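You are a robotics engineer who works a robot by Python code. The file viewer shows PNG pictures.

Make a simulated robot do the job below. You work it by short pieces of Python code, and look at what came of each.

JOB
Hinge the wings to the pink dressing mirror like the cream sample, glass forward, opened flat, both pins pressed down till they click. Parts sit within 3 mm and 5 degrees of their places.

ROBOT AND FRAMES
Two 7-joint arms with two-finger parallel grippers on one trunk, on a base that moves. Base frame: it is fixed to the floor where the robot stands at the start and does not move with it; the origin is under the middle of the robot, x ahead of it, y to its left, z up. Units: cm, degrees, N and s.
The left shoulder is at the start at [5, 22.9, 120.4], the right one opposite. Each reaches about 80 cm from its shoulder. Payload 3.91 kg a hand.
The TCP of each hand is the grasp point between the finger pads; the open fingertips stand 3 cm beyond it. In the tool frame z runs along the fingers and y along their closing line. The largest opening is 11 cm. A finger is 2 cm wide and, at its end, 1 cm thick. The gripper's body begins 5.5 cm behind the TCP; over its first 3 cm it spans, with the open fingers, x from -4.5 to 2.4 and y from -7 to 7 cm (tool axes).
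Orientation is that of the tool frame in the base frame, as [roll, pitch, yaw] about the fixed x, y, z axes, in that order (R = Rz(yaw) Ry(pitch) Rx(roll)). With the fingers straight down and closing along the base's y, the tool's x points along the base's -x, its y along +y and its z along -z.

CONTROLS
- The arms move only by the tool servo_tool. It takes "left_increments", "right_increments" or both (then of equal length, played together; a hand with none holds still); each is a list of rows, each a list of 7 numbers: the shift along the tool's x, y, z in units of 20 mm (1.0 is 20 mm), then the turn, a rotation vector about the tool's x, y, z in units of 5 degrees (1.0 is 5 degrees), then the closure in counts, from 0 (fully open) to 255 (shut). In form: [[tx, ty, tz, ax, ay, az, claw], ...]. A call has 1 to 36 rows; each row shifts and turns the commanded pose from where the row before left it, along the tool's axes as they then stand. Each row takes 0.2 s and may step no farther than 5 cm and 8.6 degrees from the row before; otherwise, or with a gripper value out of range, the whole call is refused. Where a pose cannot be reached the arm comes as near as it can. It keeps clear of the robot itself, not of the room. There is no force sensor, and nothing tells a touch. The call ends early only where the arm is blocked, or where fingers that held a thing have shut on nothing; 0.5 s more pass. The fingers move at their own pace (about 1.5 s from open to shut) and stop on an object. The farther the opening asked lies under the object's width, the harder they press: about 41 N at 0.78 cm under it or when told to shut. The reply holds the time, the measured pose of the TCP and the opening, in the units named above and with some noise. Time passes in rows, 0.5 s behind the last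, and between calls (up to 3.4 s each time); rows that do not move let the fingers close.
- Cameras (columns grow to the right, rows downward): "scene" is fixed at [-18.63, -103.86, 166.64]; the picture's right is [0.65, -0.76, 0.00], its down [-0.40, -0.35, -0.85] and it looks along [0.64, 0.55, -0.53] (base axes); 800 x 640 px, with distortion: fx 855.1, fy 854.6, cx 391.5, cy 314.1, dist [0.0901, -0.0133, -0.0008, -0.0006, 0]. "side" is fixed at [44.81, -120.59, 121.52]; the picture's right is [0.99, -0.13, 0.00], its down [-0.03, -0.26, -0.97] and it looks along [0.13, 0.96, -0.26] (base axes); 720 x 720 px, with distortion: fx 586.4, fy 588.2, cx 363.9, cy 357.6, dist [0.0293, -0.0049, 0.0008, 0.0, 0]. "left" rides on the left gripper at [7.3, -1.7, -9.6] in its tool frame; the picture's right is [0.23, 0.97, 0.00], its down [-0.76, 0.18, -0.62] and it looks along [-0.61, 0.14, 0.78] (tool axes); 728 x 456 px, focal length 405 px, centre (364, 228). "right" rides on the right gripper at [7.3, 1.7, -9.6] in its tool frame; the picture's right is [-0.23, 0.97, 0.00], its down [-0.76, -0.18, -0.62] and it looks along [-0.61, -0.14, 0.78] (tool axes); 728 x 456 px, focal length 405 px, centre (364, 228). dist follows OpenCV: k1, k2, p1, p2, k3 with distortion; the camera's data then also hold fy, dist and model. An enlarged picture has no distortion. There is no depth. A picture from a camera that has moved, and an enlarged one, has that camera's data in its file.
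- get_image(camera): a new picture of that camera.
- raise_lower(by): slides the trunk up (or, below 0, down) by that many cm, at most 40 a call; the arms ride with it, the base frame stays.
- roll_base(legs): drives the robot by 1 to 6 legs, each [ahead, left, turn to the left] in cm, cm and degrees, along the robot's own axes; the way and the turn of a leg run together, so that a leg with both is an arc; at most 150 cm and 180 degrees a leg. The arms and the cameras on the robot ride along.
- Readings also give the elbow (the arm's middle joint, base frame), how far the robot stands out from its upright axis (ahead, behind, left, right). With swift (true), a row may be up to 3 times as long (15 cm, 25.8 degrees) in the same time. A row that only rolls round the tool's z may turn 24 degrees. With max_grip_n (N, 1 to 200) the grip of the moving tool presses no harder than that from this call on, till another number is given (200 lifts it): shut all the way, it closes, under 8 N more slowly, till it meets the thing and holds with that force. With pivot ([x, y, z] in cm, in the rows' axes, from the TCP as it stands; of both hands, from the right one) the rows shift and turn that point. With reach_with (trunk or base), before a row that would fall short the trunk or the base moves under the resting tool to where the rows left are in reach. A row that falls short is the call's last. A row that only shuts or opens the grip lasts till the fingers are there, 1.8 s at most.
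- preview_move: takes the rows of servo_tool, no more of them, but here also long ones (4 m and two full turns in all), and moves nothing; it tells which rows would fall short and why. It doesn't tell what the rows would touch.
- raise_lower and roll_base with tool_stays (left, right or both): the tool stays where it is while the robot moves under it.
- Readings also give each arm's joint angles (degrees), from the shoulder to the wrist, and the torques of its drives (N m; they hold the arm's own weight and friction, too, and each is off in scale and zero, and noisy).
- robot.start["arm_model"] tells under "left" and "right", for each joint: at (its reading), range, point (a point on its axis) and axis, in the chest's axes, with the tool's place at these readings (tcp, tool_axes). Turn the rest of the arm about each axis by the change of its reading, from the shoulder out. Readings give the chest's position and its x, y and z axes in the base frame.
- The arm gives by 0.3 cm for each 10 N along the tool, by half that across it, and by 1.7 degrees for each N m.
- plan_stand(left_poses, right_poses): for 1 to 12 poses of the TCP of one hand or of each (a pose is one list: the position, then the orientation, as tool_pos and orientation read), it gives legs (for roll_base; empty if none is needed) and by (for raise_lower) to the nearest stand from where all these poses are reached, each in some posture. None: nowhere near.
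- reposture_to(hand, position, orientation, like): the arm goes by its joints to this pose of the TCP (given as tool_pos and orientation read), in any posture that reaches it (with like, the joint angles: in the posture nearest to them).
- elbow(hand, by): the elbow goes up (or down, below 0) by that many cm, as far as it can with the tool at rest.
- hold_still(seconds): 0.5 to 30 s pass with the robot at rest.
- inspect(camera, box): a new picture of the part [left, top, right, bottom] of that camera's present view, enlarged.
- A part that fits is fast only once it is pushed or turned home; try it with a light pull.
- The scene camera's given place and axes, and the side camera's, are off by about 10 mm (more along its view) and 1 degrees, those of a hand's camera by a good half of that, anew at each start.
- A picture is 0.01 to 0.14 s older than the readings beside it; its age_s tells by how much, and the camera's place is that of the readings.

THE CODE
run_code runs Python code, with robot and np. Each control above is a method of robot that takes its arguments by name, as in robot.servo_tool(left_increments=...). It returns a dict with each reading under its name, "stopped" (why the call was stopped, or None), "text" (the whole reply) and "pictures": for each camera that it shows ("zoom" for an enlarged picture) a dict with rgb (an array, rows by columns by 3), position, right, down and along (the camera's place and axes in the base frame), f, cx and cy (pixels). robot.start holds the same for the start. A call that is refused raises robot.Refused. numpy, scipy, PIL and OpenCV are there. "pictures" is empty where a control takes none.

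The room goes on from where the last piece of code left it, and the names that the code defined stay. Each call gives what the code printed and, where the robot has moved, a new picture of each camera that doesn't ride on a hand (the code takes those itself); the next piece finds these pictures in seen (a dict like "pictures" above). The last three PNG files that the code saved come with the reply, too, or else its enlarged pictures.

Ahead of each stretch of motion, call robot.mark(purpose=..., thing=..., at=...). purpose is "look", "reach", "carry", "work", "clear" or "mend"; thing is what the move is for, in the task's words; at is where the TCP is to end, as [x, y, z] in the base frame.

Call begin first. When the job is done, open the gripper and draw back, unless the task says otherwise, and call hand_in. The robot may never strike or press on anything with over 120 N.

Request:
begin()

```text
The code runs in /workdir/runs/start0.
time: 0.0
left_tool_pos: [40.96, -8.21, 118.7]
left_orientation: [-179.9, 0.0, -179.9]
left_gripper_width: 11.0
left_joint angles: [119.2, -0.7, -94.4, 76.1, -60.6, 92.6, -103.6]
left_joint torques: [12.57, 3.69, 5.87, -1.71, 0.02, 0.11, 0.16]
left_elbow: [32.18, 20.73, 135.29]
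right_tool_pos: [26.13, -37.58, 121.08]
right_orientation: [-179.9, 0.0, 180.0]
right_gripper_width: 10.99
right_joint angles: [25.6, 101.2, 11.3, 123.6, -58.7, 113.6, -141.2]
right_joint torques: [3.46, 6.15, 4.73, -2.32, -0.07, 0.08, 0.05]
right_elbow: [4.3, -53.42, 127.37]
trunk travel left (down, up): [-42.4, 7.9]
robot x, y, heading: [-0.11, -0.06, -0.1]
stands out: [45.4, 29.5, 29.5, 60.1]
chest position: [0.02, 0.0, 120.43]
chest axes: [[1.0, 0.0, 0.0], [0.0, 1.0, 0.0], [0.0, 0.0, 1.0]]
at 0 s; pictures: scene, side
```

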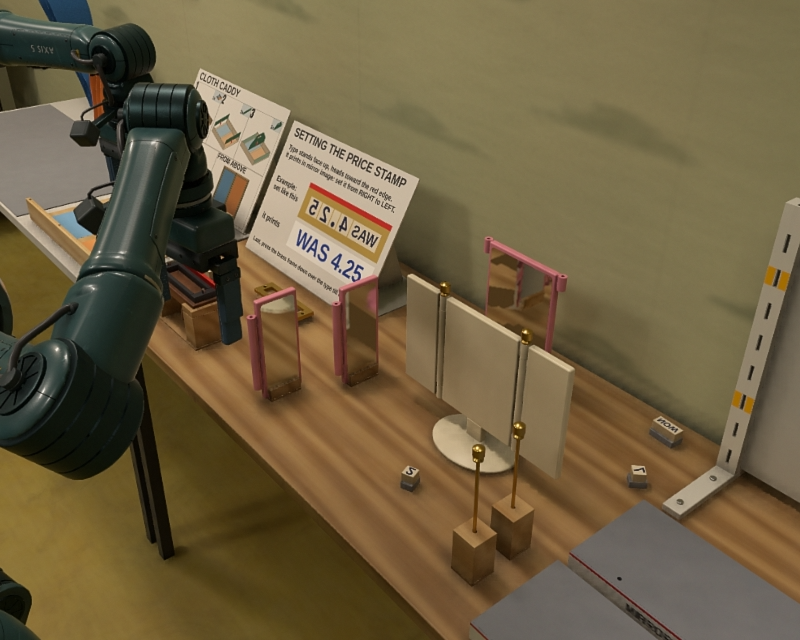

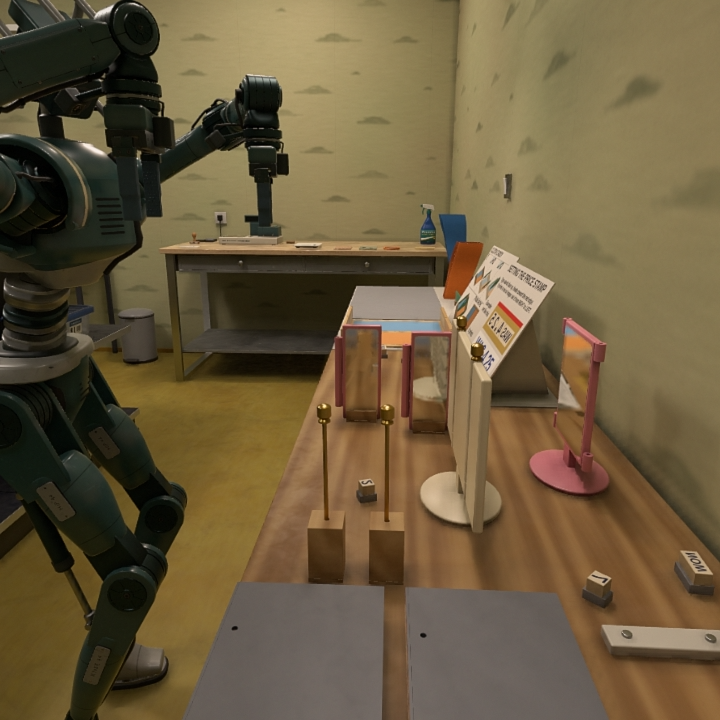

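```python
from PIL import Image
import json
print(robot.start.keys())
for k,v in robot.start['pictures'].items():
    print(k,{a:b for a,b in v.items() if a!='rgb'})
print(robot.start['arm_model'])
def sv(p,name):
    Image.fromarray(np.asarray(p['rgb']).astype(np.uint8)).save(name)
Z={}
def zoom(cam,box,name):
    r=robot.inspect(camera=cam,box=box)
    p=r['pictures']['zoom']; sv(p,name+'.png'); Z[name]=p
    return p
p=zoom('scene',[230,250,400,420],'a')
print({a:b for a,b in p.items() if a!='rgb'},p['rgb'].shape)
zoom('scene',[390,220,600,430],'b')
zoom('side',[510,300,630,510],'c')
```

```text
dict_keys(['stopped', 'text', 'time', 'left_tool_pos', 'left_orientation', 'left_gripper_width', 'left_joint angles', 'left_joint torques', 'left_elbow', 'right_tool_pos', 'right_orientation', 'right_gripper_width', 'right_joint angles', 'right_joint torques', 'right_elbow', 'trunk travel left (down, up)', 'robot x, y, heading', 'stands out', 'chest position', 'chest axes', 'pictures', 'arm_model'])
scene {'position': array([ -18.63, -103.86,  166.64]), 'right': array([ 0.6538, -0.7567,  0.    ]), 'down': array([-0.4031, -0.3482, -0.8463]), 'along': array([ 0.6404,  0.5533, -0.5327]), 'f': 855.1, 'cx': 391.5, 'cy': 314.1, 'fy': 854.6, 'dist': array([ 0.0901, -0.0133, -0.0008, -0.0006,  0.    ]), 'model': 'radial', 'age_s': 0.066}
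right {'position': array([ 18.93, -35.97, 130.63]), 'right': array([ 2.256e-01,  9.742e-01, -9.000e-04]), 'down': array([ 0.7617, -0.1759,  0.6236]), 'along': array([ 0.6073, -0.1414, -0.7818]), 'f': 404.9, 'cx': 364.0, 'cy': 228.0, 'age_s': 0.02}
left {'position': array([ 33.54,  -9.88, 128.45]), 'right': array([-0.2286,  0.9735, -0.0012]), 'down': array([0.7601, 0.1792, 0.6246]), 'along': array([ 0.6083,  0.1419, -0.7809]), 'f': 404.9, 'cx': 364.0, 'cy': 228.0, 'age_s': 0.047}
side {'position': array([  44.81, -120.59,  121.52]), 'right': array([ 0.9912, -0.1325,  0.    ]), 'down': array([-0.0345, -0.2578, -0.9656]), 'along': array([ 0.1279,  0.9571, -0.2601]), 'f': 586.4, 'cx': 363.9, 'cy': 357.6, 'fy': 588.2, 'dist': array([ 0.0293, -0.0049,  0.0008,  0.    ,  0.    ]), 'model': 'radial', 'age_s': 0.034}
{'left': {'at': [119.21, -0.72, -94.39, 76.07, -60.58, 92.62, -103.55], 'range': [[-66.0, 170.0], [-23.0, 147.0], [-147.0, 147.0], [2.0, 144.0], [-164.0, 164.0], [-115.0, 115.0], [-172.0, 172.0]], 'point': [[5.0, 16.46, 0.0], [5.0, 22.9, 0.0], [13.12, 22.78, 4.54], [32.11, 20.52, 14.98], [36.05, 11.66, 16.41], [40.86, -8.15, 17.36], [40.87, -8.15, 11.86]], 'axis': [[0.0, -1.0, 0.0], [-0.4879, 0.0, 0.8729], [-0.8728, 0.0125, -0.4879], [0.4873, 0.0766, -0.8698], [-0.2358, 0.9707, -0.0466], [0.9717, 0.236, 0.0005], [-0.0007, 0.0008, 1.0]], 'slides': [False, False, False, False, False, False, False], 'tcp': [40.88, -8.16, -1.64], 'tool_axes': [[-1.0, -0.0017, -0.0007], [-0.0017, 1.0, -0.0008], [0.0007, -0.0008, -1.0]]}, 'right': {'at': [25.57, 101.21, 11.34, 123.6, -58.67, 113.62, -141.17], 'range': [[-66.0, 170.0], [-23.0, 147.0], [-147.0, 147.0], [2.0, 144.0], [-164.0, 164.0], [-115.0, 115.0], [-172.0, 172.0]], 'point': [[5.0, -16.46, 0.0], [5.0, -22.9, 0.0], [4.22, -32.02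, 1.63], [4.0, -53.23, 6.63], [11.6, -49.31, 11.43], [26.16, -37.58, 19.59], [26.16, -37.58, 14.09]], 'axis': [[0.0, -1.0, 0.0], [-0.9021, 0.0, -0.4315], [-0.0839, -0.9809, 0.1753], [-0.5925, 0.1906, 0.7827], [0.7137, 0.5747, 0.4004], [-0.6271, 0.7789, -0.0001], [-0.0003, -0.0003, -1.0]], 'slides': [False, False, False, False, False, False, False], 'tcp': [26.16, -37.59, 0.59], 'tool_axes': [[-1.0, -0.0002, 0.0003], [-0.0002, 1.0, -0.0003], [-0.0003, -0.0003, -1.0]]}}
{'position': array([ -18.63, -103.86,  166.64]), 'right': array([ 0.6538, -0.7567,  0.    ]), 'down': array([-0.4031, -0.3482, -0.8463]), 'along': array([ 0.6404,  0.5533, -0.5327]), 'f': 3220.5, 'cx': 687.0, 'cy': 241.3, 'age_s': 0.066} (640, 800, 3)
at 0 s; pictures: a.png, b.png, c.png
```

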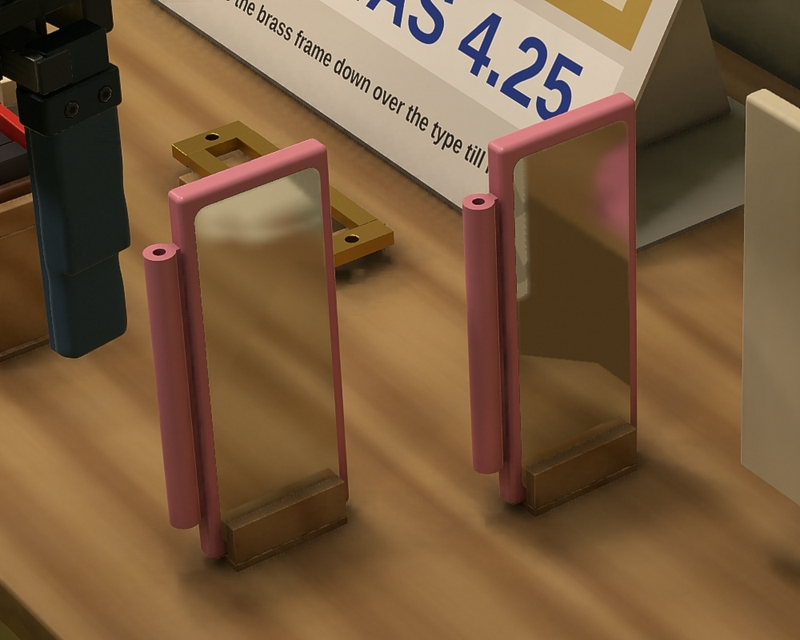

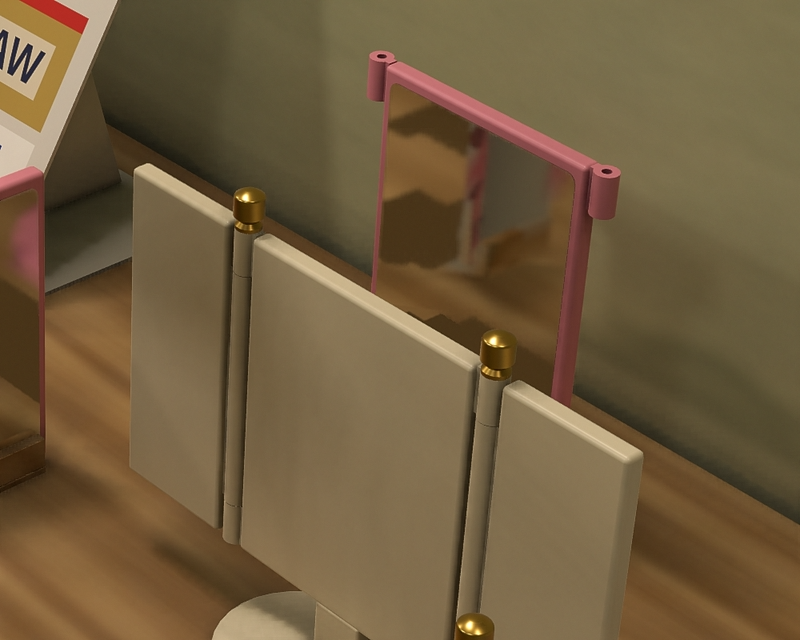

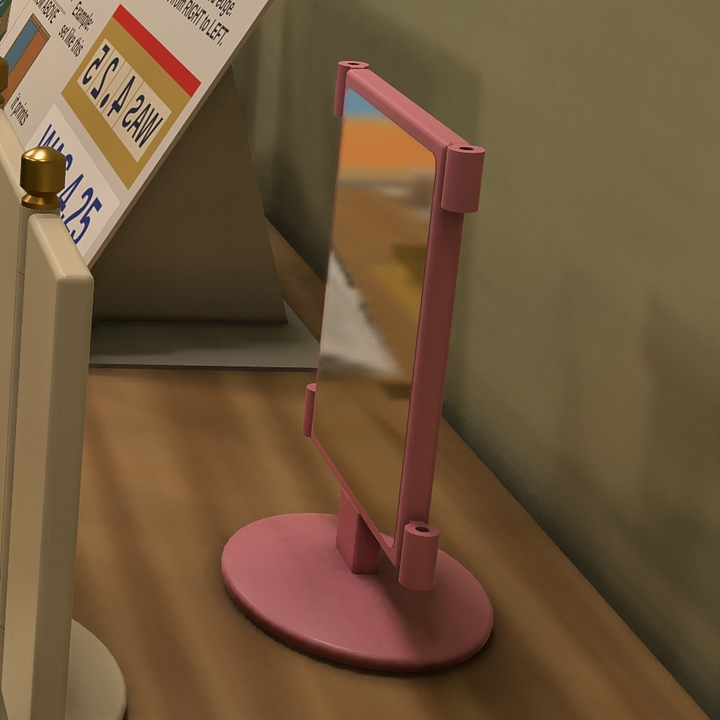

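```python
zoom('side',[325,310,465,450],'d')
zoom('side',[290,390,420,600],'e')
zoom('scene',[420,410,570,595],'f')
```

```text
at 0 s; pictures: d.png, e.png, f.png
```

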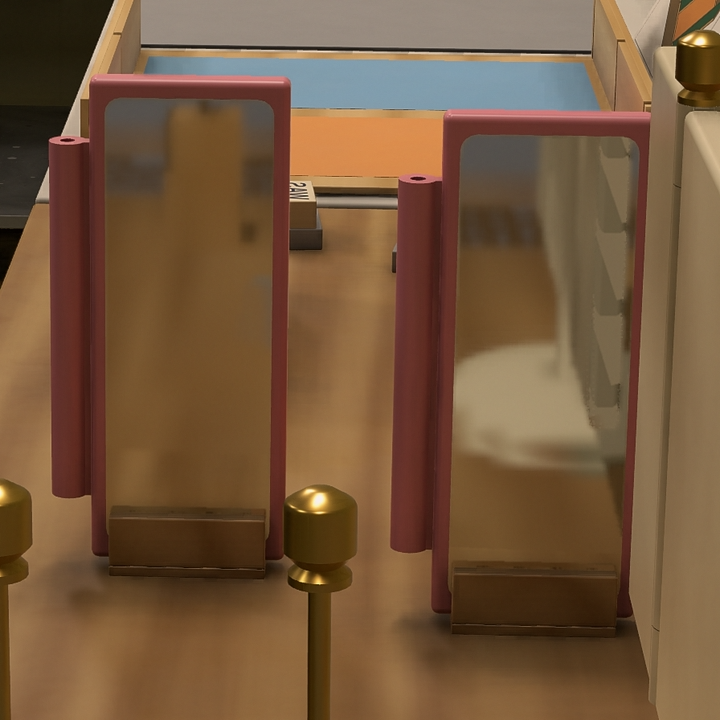

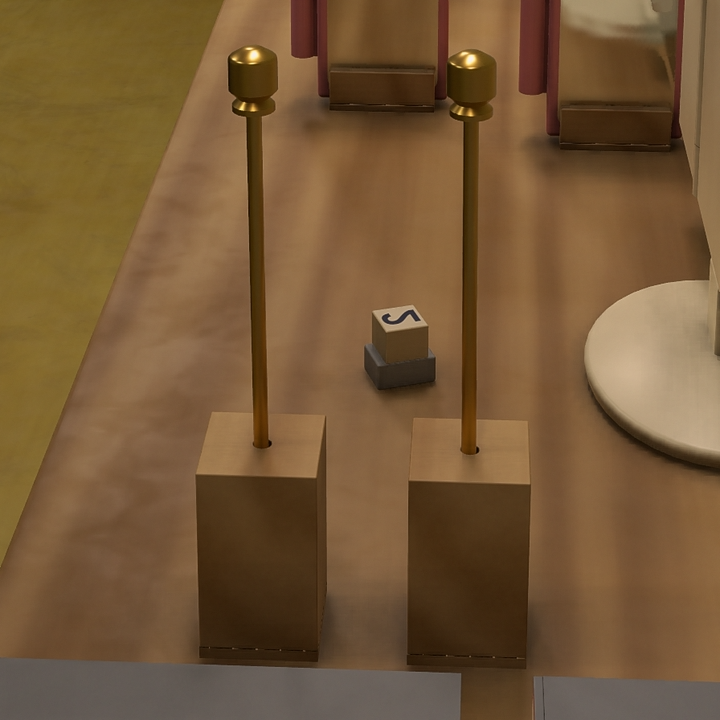

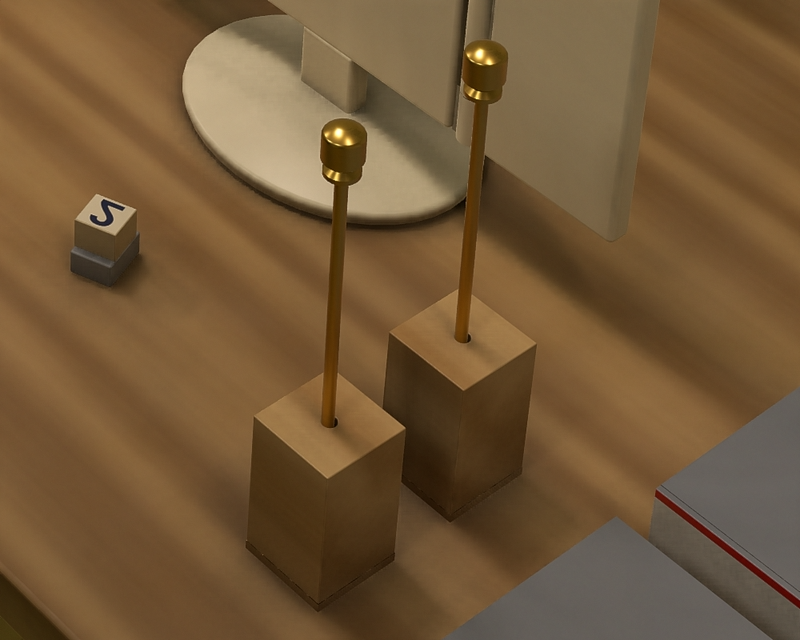

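```python
def img(cam,name):
    r=robot.get_image(camera=cam); p=r['pictures'][cam]; sv(p,name+'.png'); Z[name]=p; return p
img('left','l0');img('right','r0')
zoom('side',[400,300,540,540],'g')
```

```text
at 0 s; pictures: l0.png, r0.png, g.png
```

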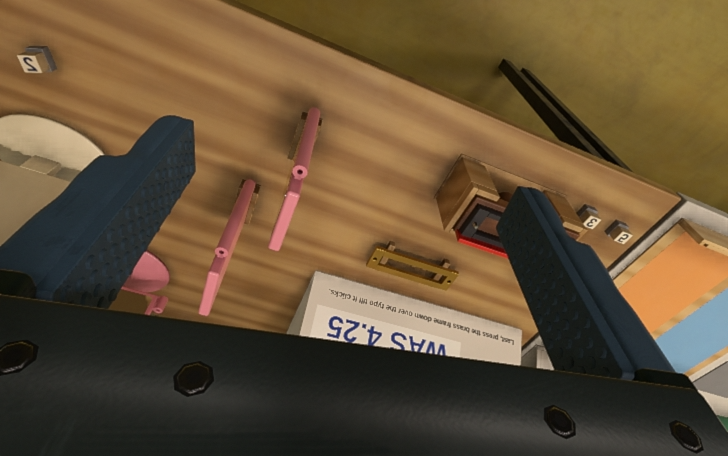

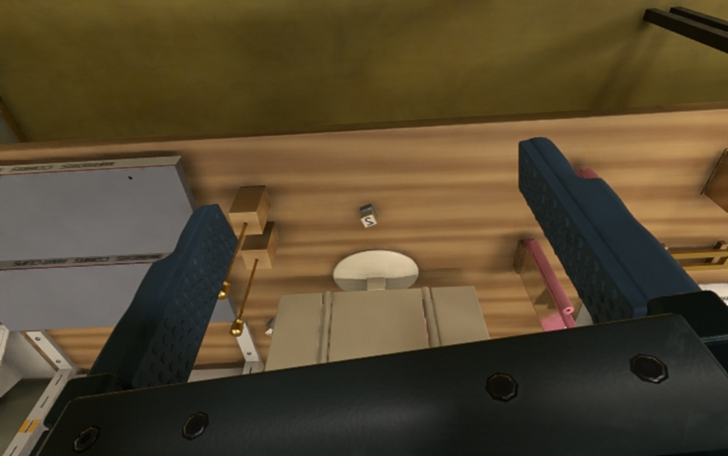

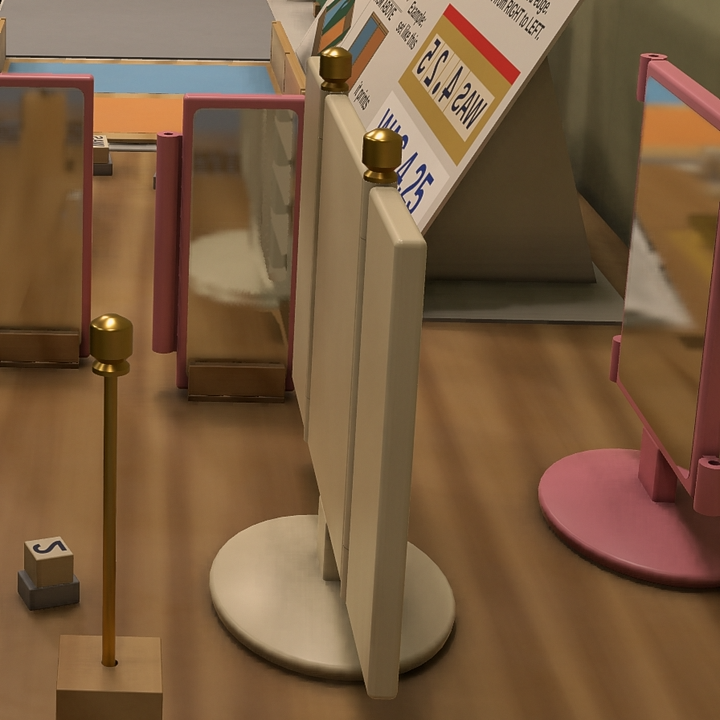

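```python
import cv2
from scipy.spatial.transform import Rotation as Rot
def ray(p,u,v):
    if 'dist' in p:
        K=np.array([[p['f'],0,p['cx']],[0,p['fy'],p['cy']],[0,0,1]])
        x,y=cv2.undistortPoints(np.array([[[u,v]]],float),K,p['dist'])[0,0]
    else:
        x=(u-p['cx'])/p['f'];y=(v-p['cy'])/p['f']
    d=x*np.array(p['right'])+y*np.array(p['down'])+np.array(p['along'])
    return np.array(p['position'],float),d/np.linalg.norm(d)
def tri(*obs):
    A=np.zeros((3,3));b=np.zeros(3);rs=[]
    for n,u,v in obs:
        o,d=ray(Z[n] if isinstance(n,str) else n,u,v);M=np.eye(3)-np.outer(d,d);A+=M;b+=M@o;rs.append((o,M))
    X=np.linalg.solve(A,b)
    return X.round(2),[round(float(np.linalg.norm(M@(X-o))),2) for o,M in rs]
print('w1 barrel top',tri(('a',160,252),('d',67,140),('l0',299.5,172)))
print('w2 barrel top',tri(('a',479,201),('d',418,178),('l0',221,252)))
print('mir R top',tri(('b',606,171),('c',467,149)))
print('mir L top',tri(('b',382,56),('c',353,64)))
print('pin1 top',tri(('f',344,125),('e',253,50)))
print('pin2 top',tri(('f',486,46),('e',472,54)))
print('pin1 hole',tri(('f',329,423),('e',262,443)))
print('pin2 hole',tri(('f',462,338),('e',470,450)))
print('block1 corner bottom',tri(('f',319,611),('e',200,659)))
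print('sample pin R',tri(('b',499,337),('g',382,133)))
print('sample pin L',tri(('b',250,193),('g',336,51)))
zoom('left',[180,90,360,330],'l1')
zoom('right',[490,150,620,340],'r1')
```

```text
w1 barrel top (array([ 54.08, -11.62,  95.07]), [1.31, 1.09, 0.34])
w2 barrel top (array([ 66.03, -18.74,  95.01]), [1.4, 1.02, 0.49])
mir R top (array([ 85.77, -48.94, 102.17]), [0.92, 0.92])
mir L top (array([ 88.83, -33.02, 102.23]), [1.0, 1.0])
pin1 top (array([ 47.99, -60.34,  99.35]), [0.84, 0.84])
pin2 top (array([ 54.74, -61.71,  99.37]), [0.85, 0.85])
pin1 hole (array([ 47.94, -60.53,  85.45]), [1.01, 1.01])
pin2 hole (array([ 54.73, -61.84,  85.44]), [0.99, 0.99])
block1 corner bottom (array([ 45.67, -62.08,  78.48]), [0.99, 0.99])
sample pin R (array([ 66.78, -54.67, 104.06]), [0.89, 0.89])
sample pin L (array([ 69.69, -38.56, 104.09]), [0.96, 0.96])
at 0 s; pictures: l1.png, r1.png
```

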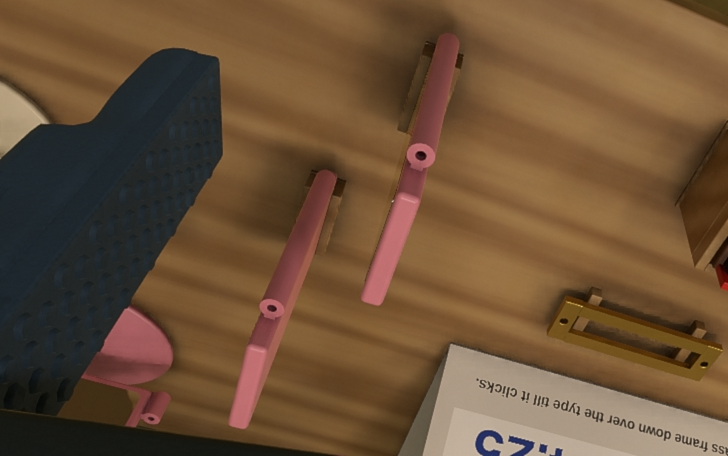

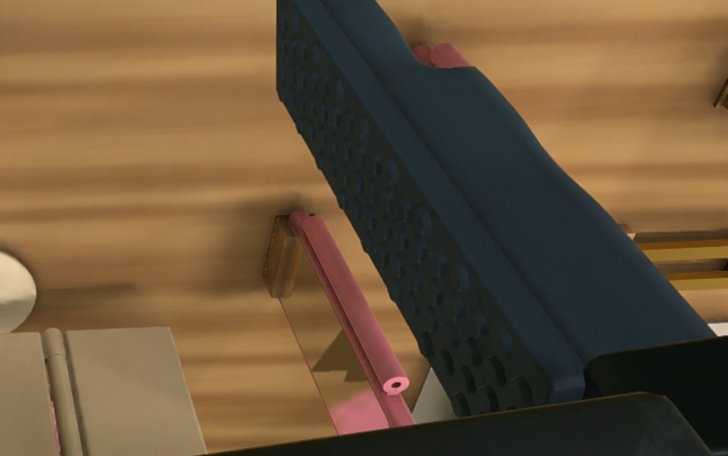

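```python
zoom('left',[190,175,270,320],'l2')
zoom('side',[90,130,210,250],'sR')
zoom('side',[205,140,325,260],'sL')
```

```text
at 0 s; pictures: l2.png, sR.png, sL.png
```

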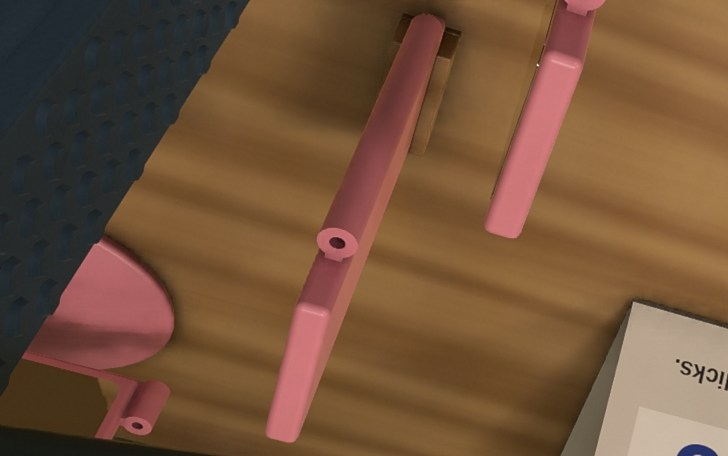

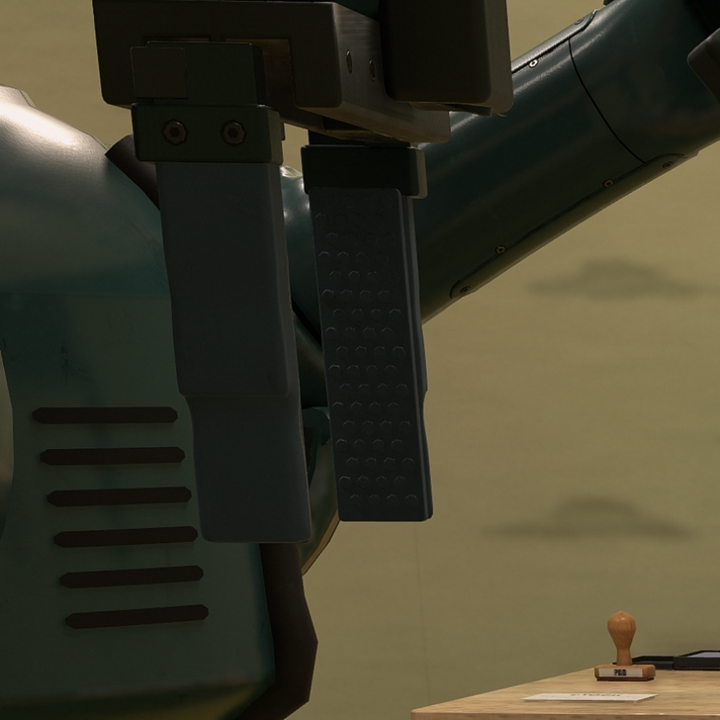

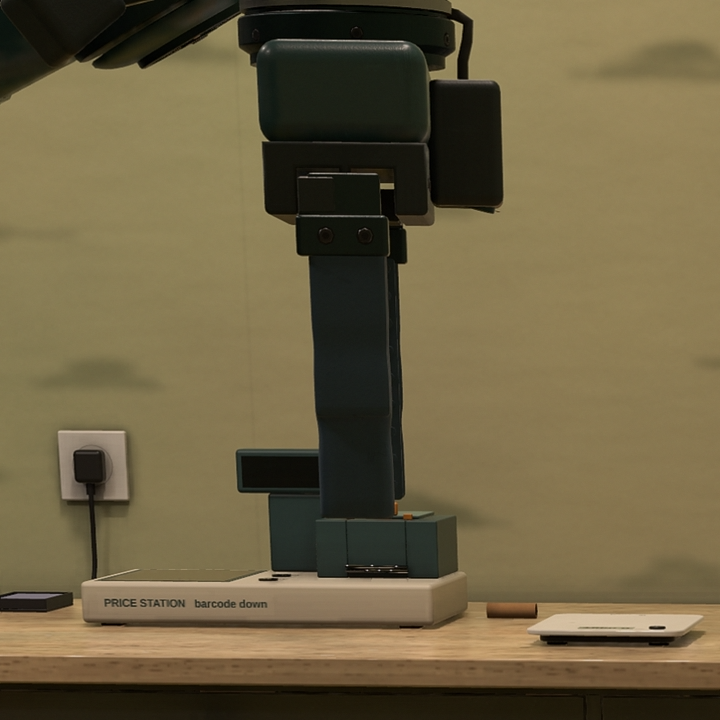

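```python
CAM={'a':'scene','b':'scene','f':'scene','c':'side','d':'side','e':'side','g':'side','l0':'left','l1':'left','l2':'left','r0':'right','r1':'right','sR':'side','sL':'side'}
SZ={'scene':(800,640),'side':(720,720),'left':(728,456),'right':(728,456)}
RD={}
def zoom(cam,box,name,save=True):
    r=robot.inspect(camera=cam,box=[float(b) for b in box])
    p=r['pictures']['zoom']; Z[name]=p; CAM[name]=cam; RD[name]=r
    if save: sv(p,name+'.png')
    return p
def img(cam,name,save=True):
    r=robot.get_image(camera=cam); p=r['pictures'][cam]; Z[name]=p; CAM[name]=cam; RD[name]=r
    if save: sv(p,name+'.png')
    return p
def zc(cam,u,v,name,k=6,save=True):
    W,H=SZ[cam];w=W/k/2;h=H/k/2
    u=min(max(u,w),W-w);v=min(max(v,h),H-h)
    return zoom(cam,[u-w,v-h,u+w,v+h],name,save)
zc('scene',225,300,'cR')
print(RD['cR']['text'])
zc('scene',527,262,'cM')
zc('side',583,350,'sM')
```

```text
6.01 times; it has an f, cx and cy of its own
at 0 s; pictures: cR.png, cM.png, sM.png
```

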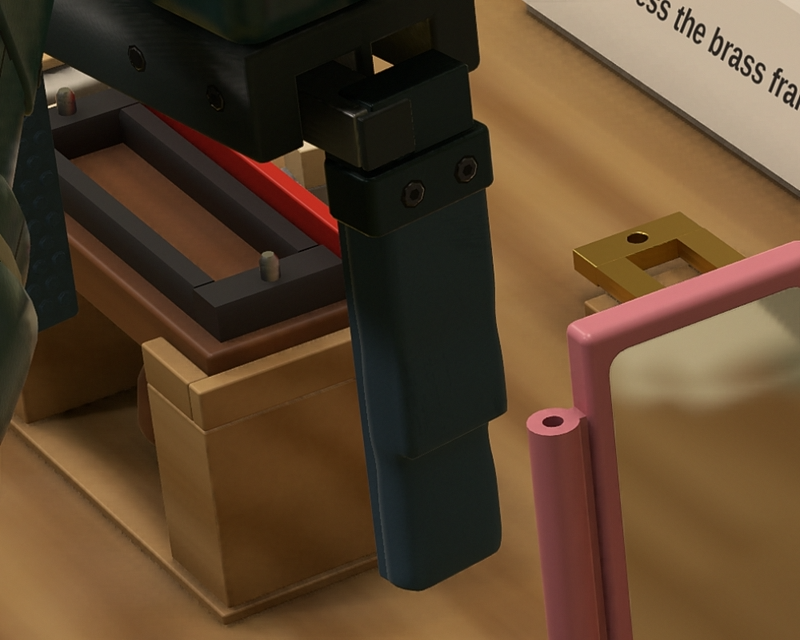

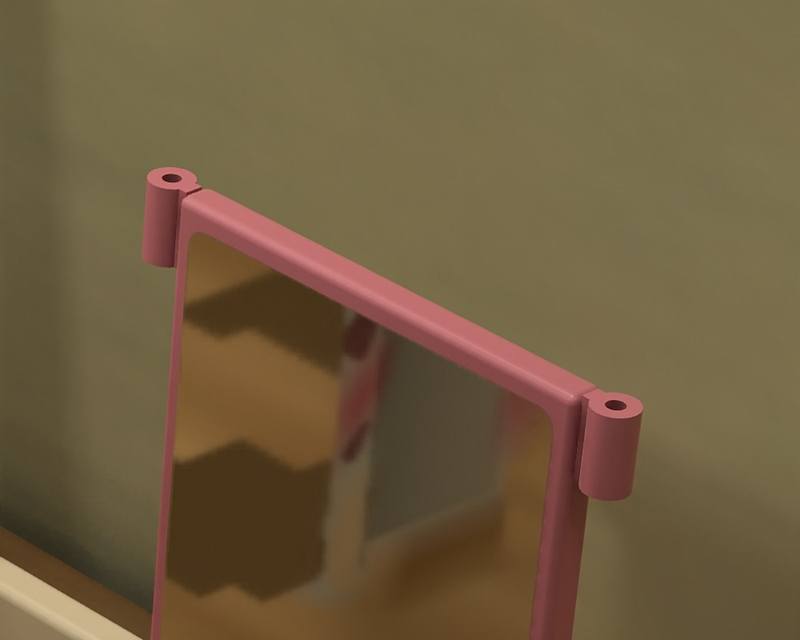

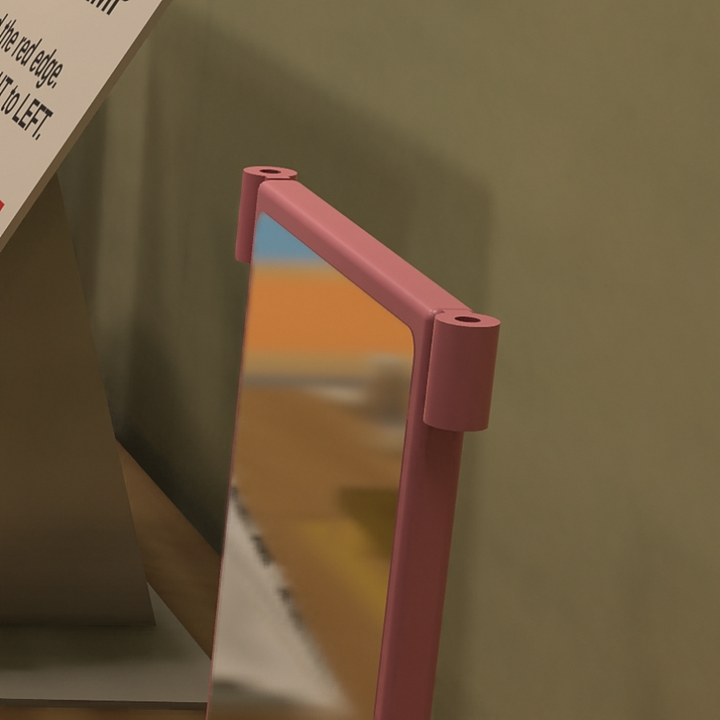

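```python
zc('side',575,445,'sM2')
zc('side',385,365,'sW')
zc('scene',318,310,'cW')
```

```text
at 0 s; pictures: sM2.png, sW.png, cW.png
```

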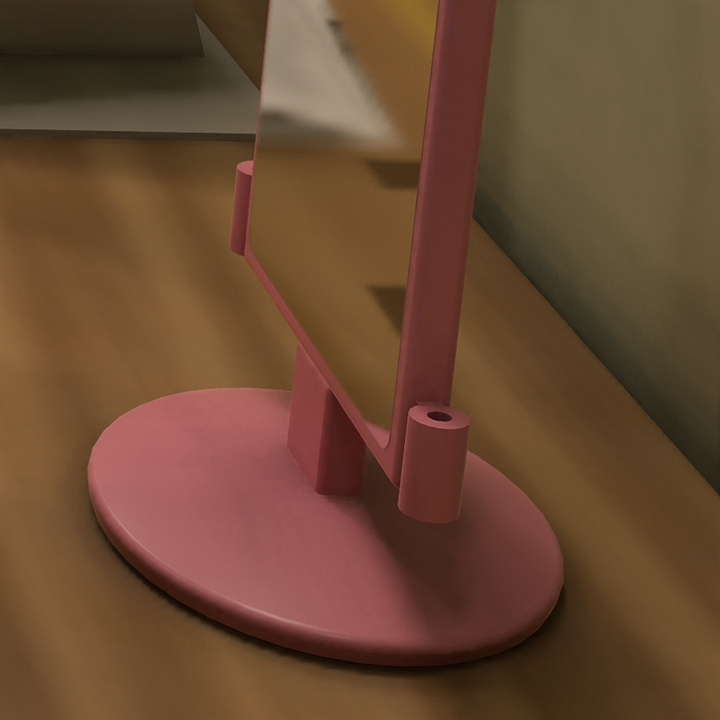

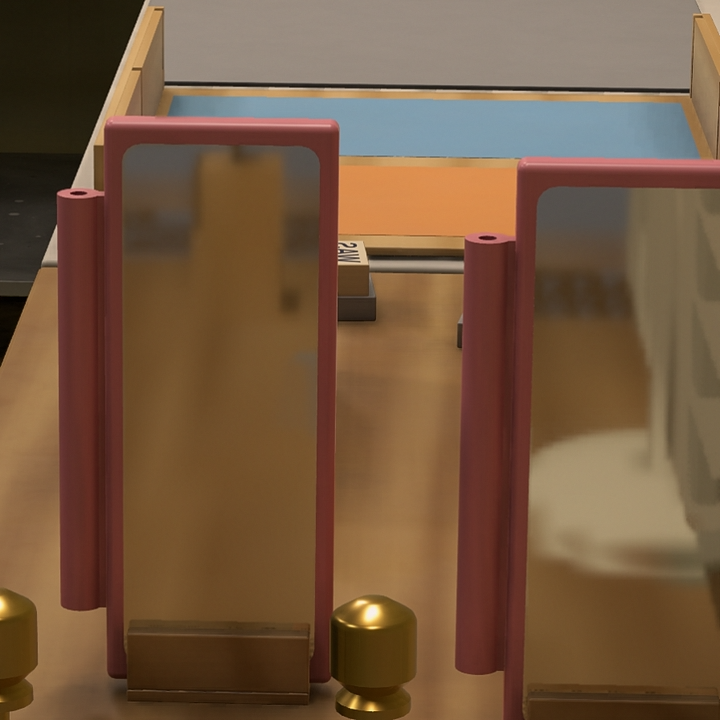

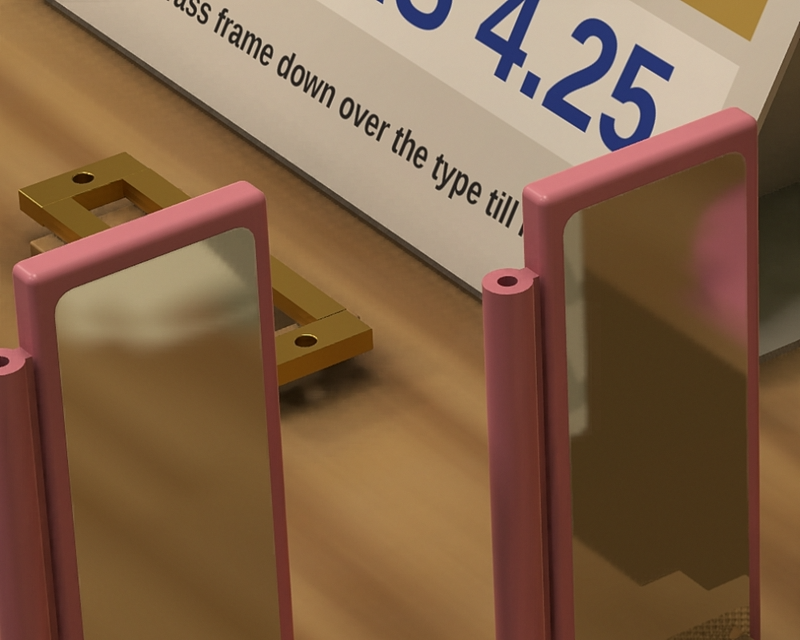

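```python
zc('right',275,260,'rP',k=2.8)
zc('right',367,216,'r2')
zc('left',50,60,'l3')
```

```text
at 0 s; pictures: rP.png, r2.png, l3.png
```

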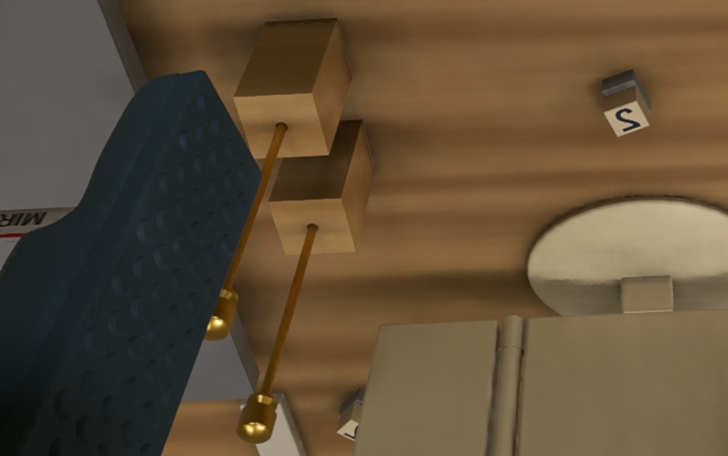

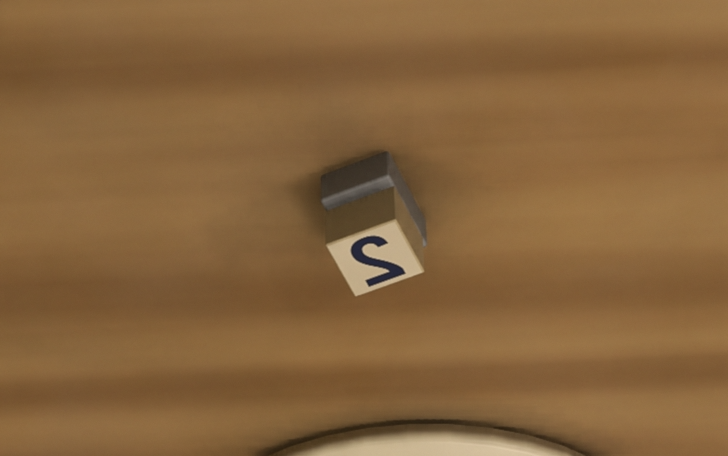

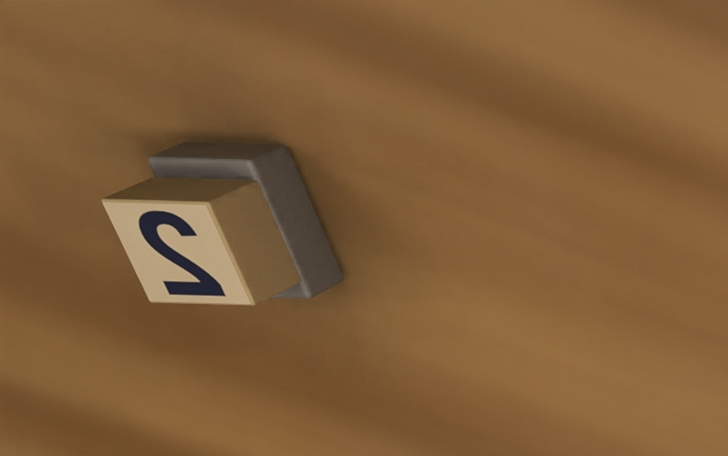

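```python
zc('scene',660,505,'cX',k=3.2)
zc('side',560,600,'sX',k=2.3)
zc('right',100,270,'rX',k=2)
```

```text
at 0 s; pictures: cX.png, sX.png, rX.png
```

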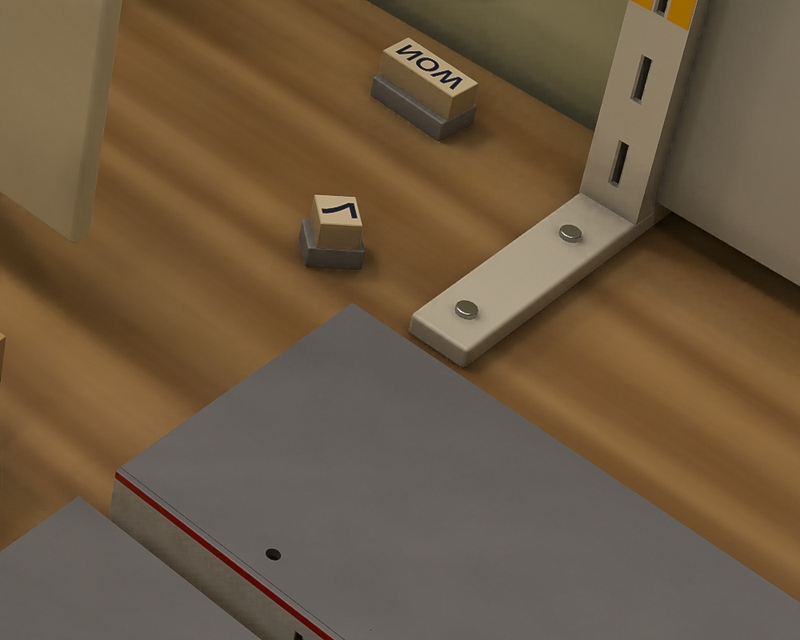

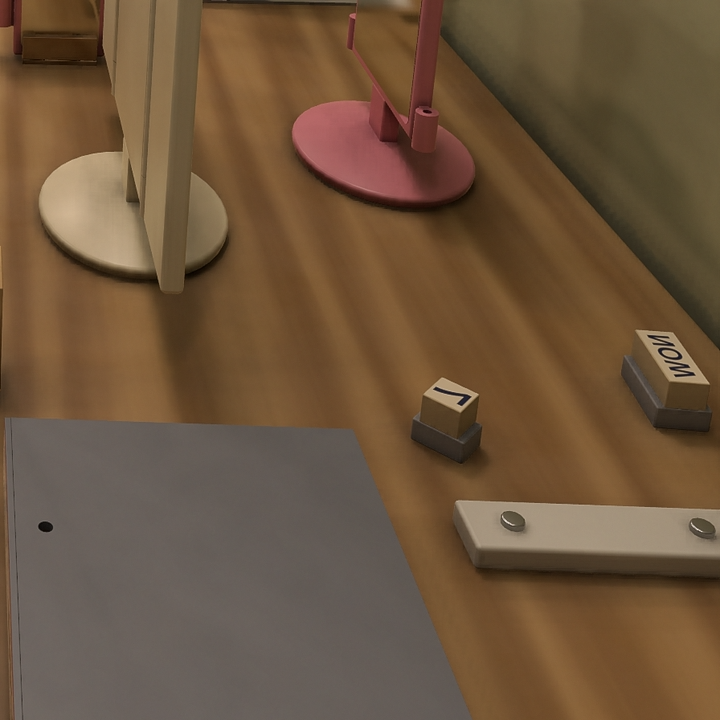

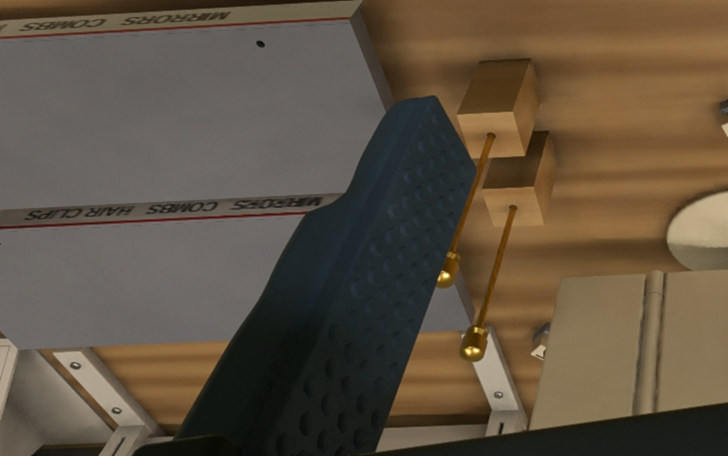

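```python
def mont(names,out,cols=2,gain=1.0):
    ims=[np.clip(np.asarray(Z[n]['rgb']).astype(float)*gain,0,255).astype(np.uint8) for n in names]
    h=max(i.shape[0] for i in ims);w=max(i.shape[1] for i in ims)
    rows=(len(ims)+cols-1)//cols
    M=np.zeros((h*rows,w*cols,3),np.uint8)
    for k,i in enumerate(ims): M[(k//cols)*h:(k//cols)*h+i.shape[0],(k%cols)*w:(k%cols)*w+i.shape[1]]=i
    Image.fromarray(M).save(out+'.png')
zc('right',212,228,'rf1',save=False);zc('right',535,165,'rf2',save=False)
zc('left',178,145,'lf1',save=False);zc('left',522,210,'lf2',save=False)
mont(['rf1','rf2','lf1','lf2'],'m',gain=1.8)
mont(['sR'],'m2',cols=1,gain=2.5)
mont(['cR'],'m3',cols=1,gain=2.5)
```

```text
at 0 s; pictures: m.png, m2.png, m3.png
```

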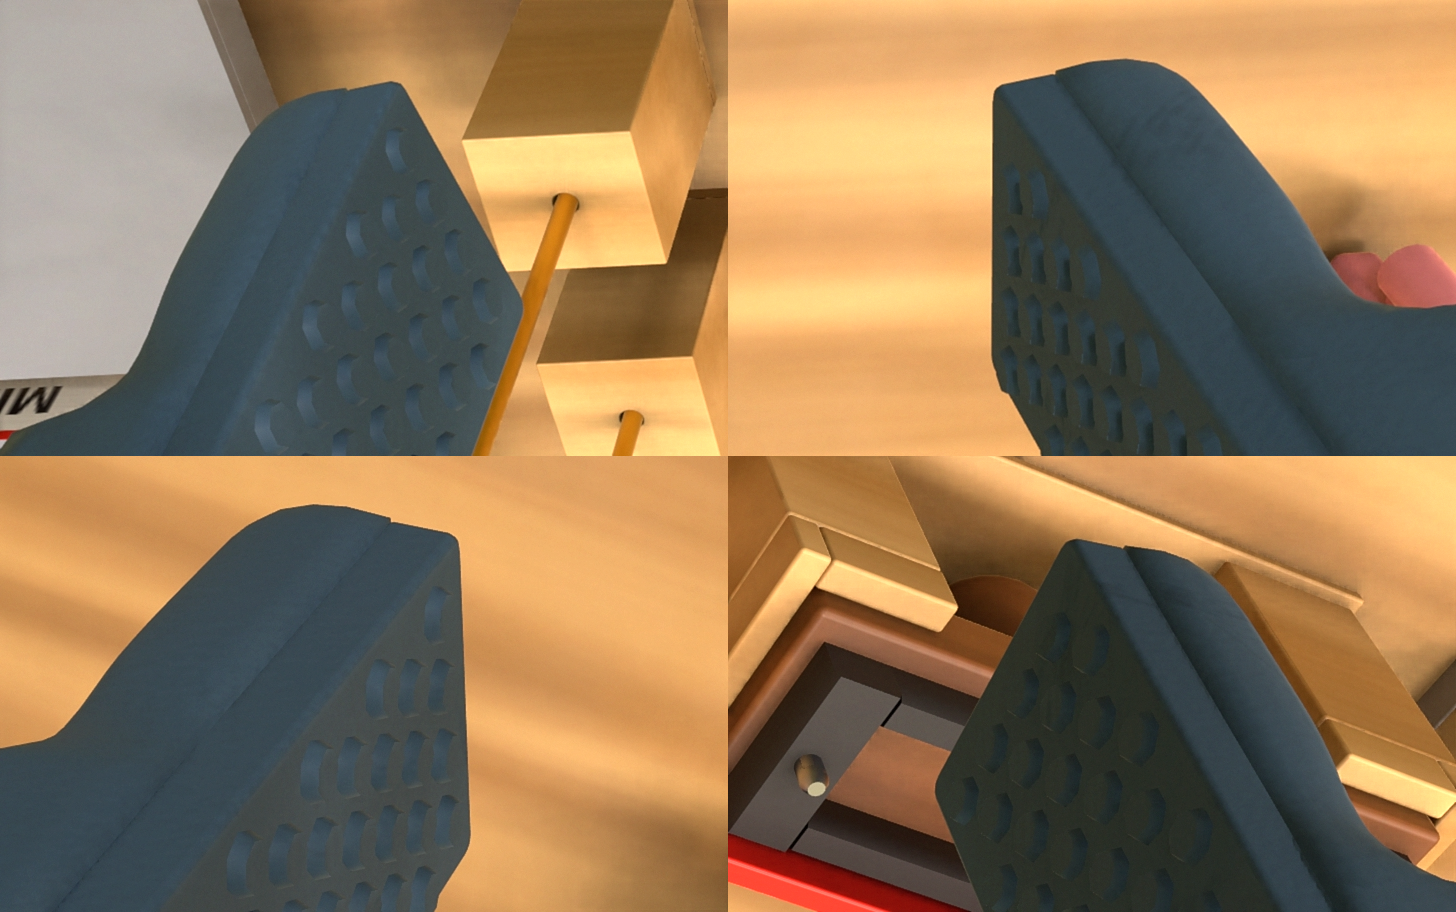

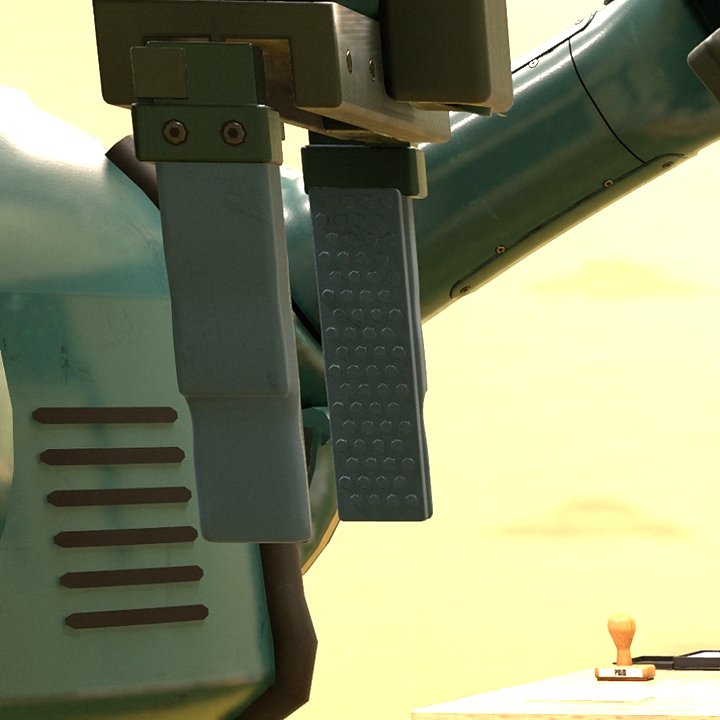

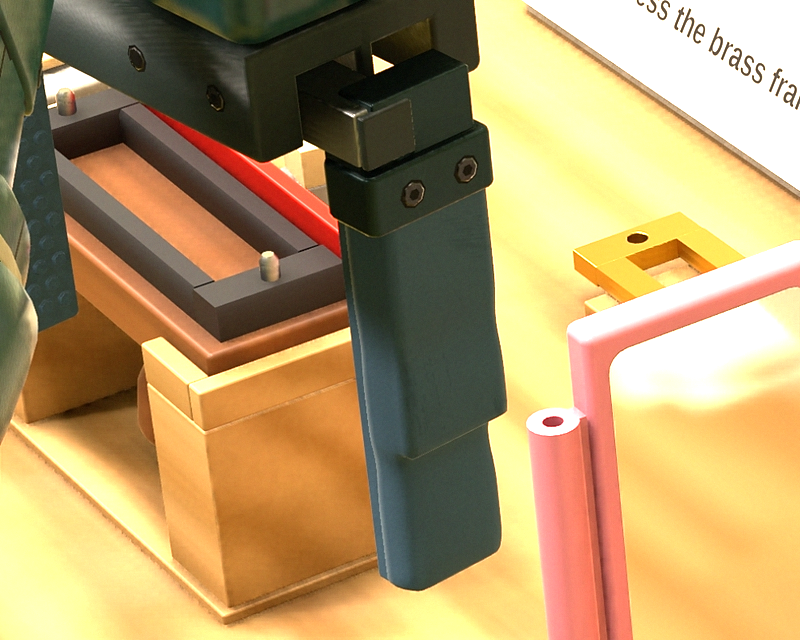

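```python
from scipy.optimize import least_squares
for n in CAM: RD.setdefault(n,robot.start)
Z['side0']=robot.start['pictures']['side'];CAM['side0']='side'
Z['scene0']=robot.start['pictures']['scene'];CAM['scene0']='scene'
print(RD['rf1'].keys())
def Rm(o): return Rot.from_euler('xyz',o,degrees=True).as_matrix()
def camR(p): 
    R=np.array([p['right'],p['down'],p['along']],float).T
    U,_,V=np.linalg.svd(R); return U@V
for n in ['r0','r1','rP','r2','rX','rf1','rf2','l0','l1','l2','l3','lf1','lf2']:
    print(n,Z[n]['position'],Rot.from_matrix(camR(Z[n])).as_euler('xyz',degrees=True).round(2),Z[n]['f'])
```

```text
dict_keys(['stopped', 'text', '6.00 times; it has an f, cx and cy of its own', 'pictures'])
r0 [ 18.93 -35.97 130.63] [1.4142e+02 5.0000e-02 7.6960e+01] 404.9
r1 [ 18.93 -35.97 130.63] [1.4142e+02 5.0000e-02 7.6960e+01] 971.7
rP [ 18.93 -35.97 130.63] [1.4142e+02 5.0000e-02 7.6960e+01] 1133.7
r2 [ 18.93 -35.97 130.63] [1.4142e+02 5.0000e-02 7.6960e+01] 2427.9
rX [ 18.93 -35.97 130.63] [1.4142e+02 5.0000e-02 7.6960e+01] 809.8
rf1 [ 18.93 -35.97 130.63] [1.4142e+02 5.0000e-02 7.6960e+01] 2427.9
rf2 [ 18.93 -35.97 130.63] [1.4142e+02 5.0000e-02 7.6960e+01] 2427.9
l0 [ 33.54  -9.88 128.45] [1.4135e+02 7.0000e-02 1.0321e+02] 404.9
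l1 [ 33.54  -9.88 128.45] [1.4135e+02 7.0000e-02 1.0321e+02] 769.3
l2 [ 33.54  -9.88 128.45] [1.4135e+02 7.0000e-02 1.0321e+02] 1273.3
l3 [ 33.54  -9.88 128.45] [1.4135e+02 7.0000e-02 1.0321e+02] 2429.3
lf1 [ 33.54  -9.88 128.45] [1.4135e+02 7.0000e-02 1.0321e+02] 2427.9
lf2 [ 33.54  -9.88 128.45] [1.4135e+02 7.0000e-02 1.0321e+02] 2427.9
at 0 s; pictures: none, as the robot has not moved
```

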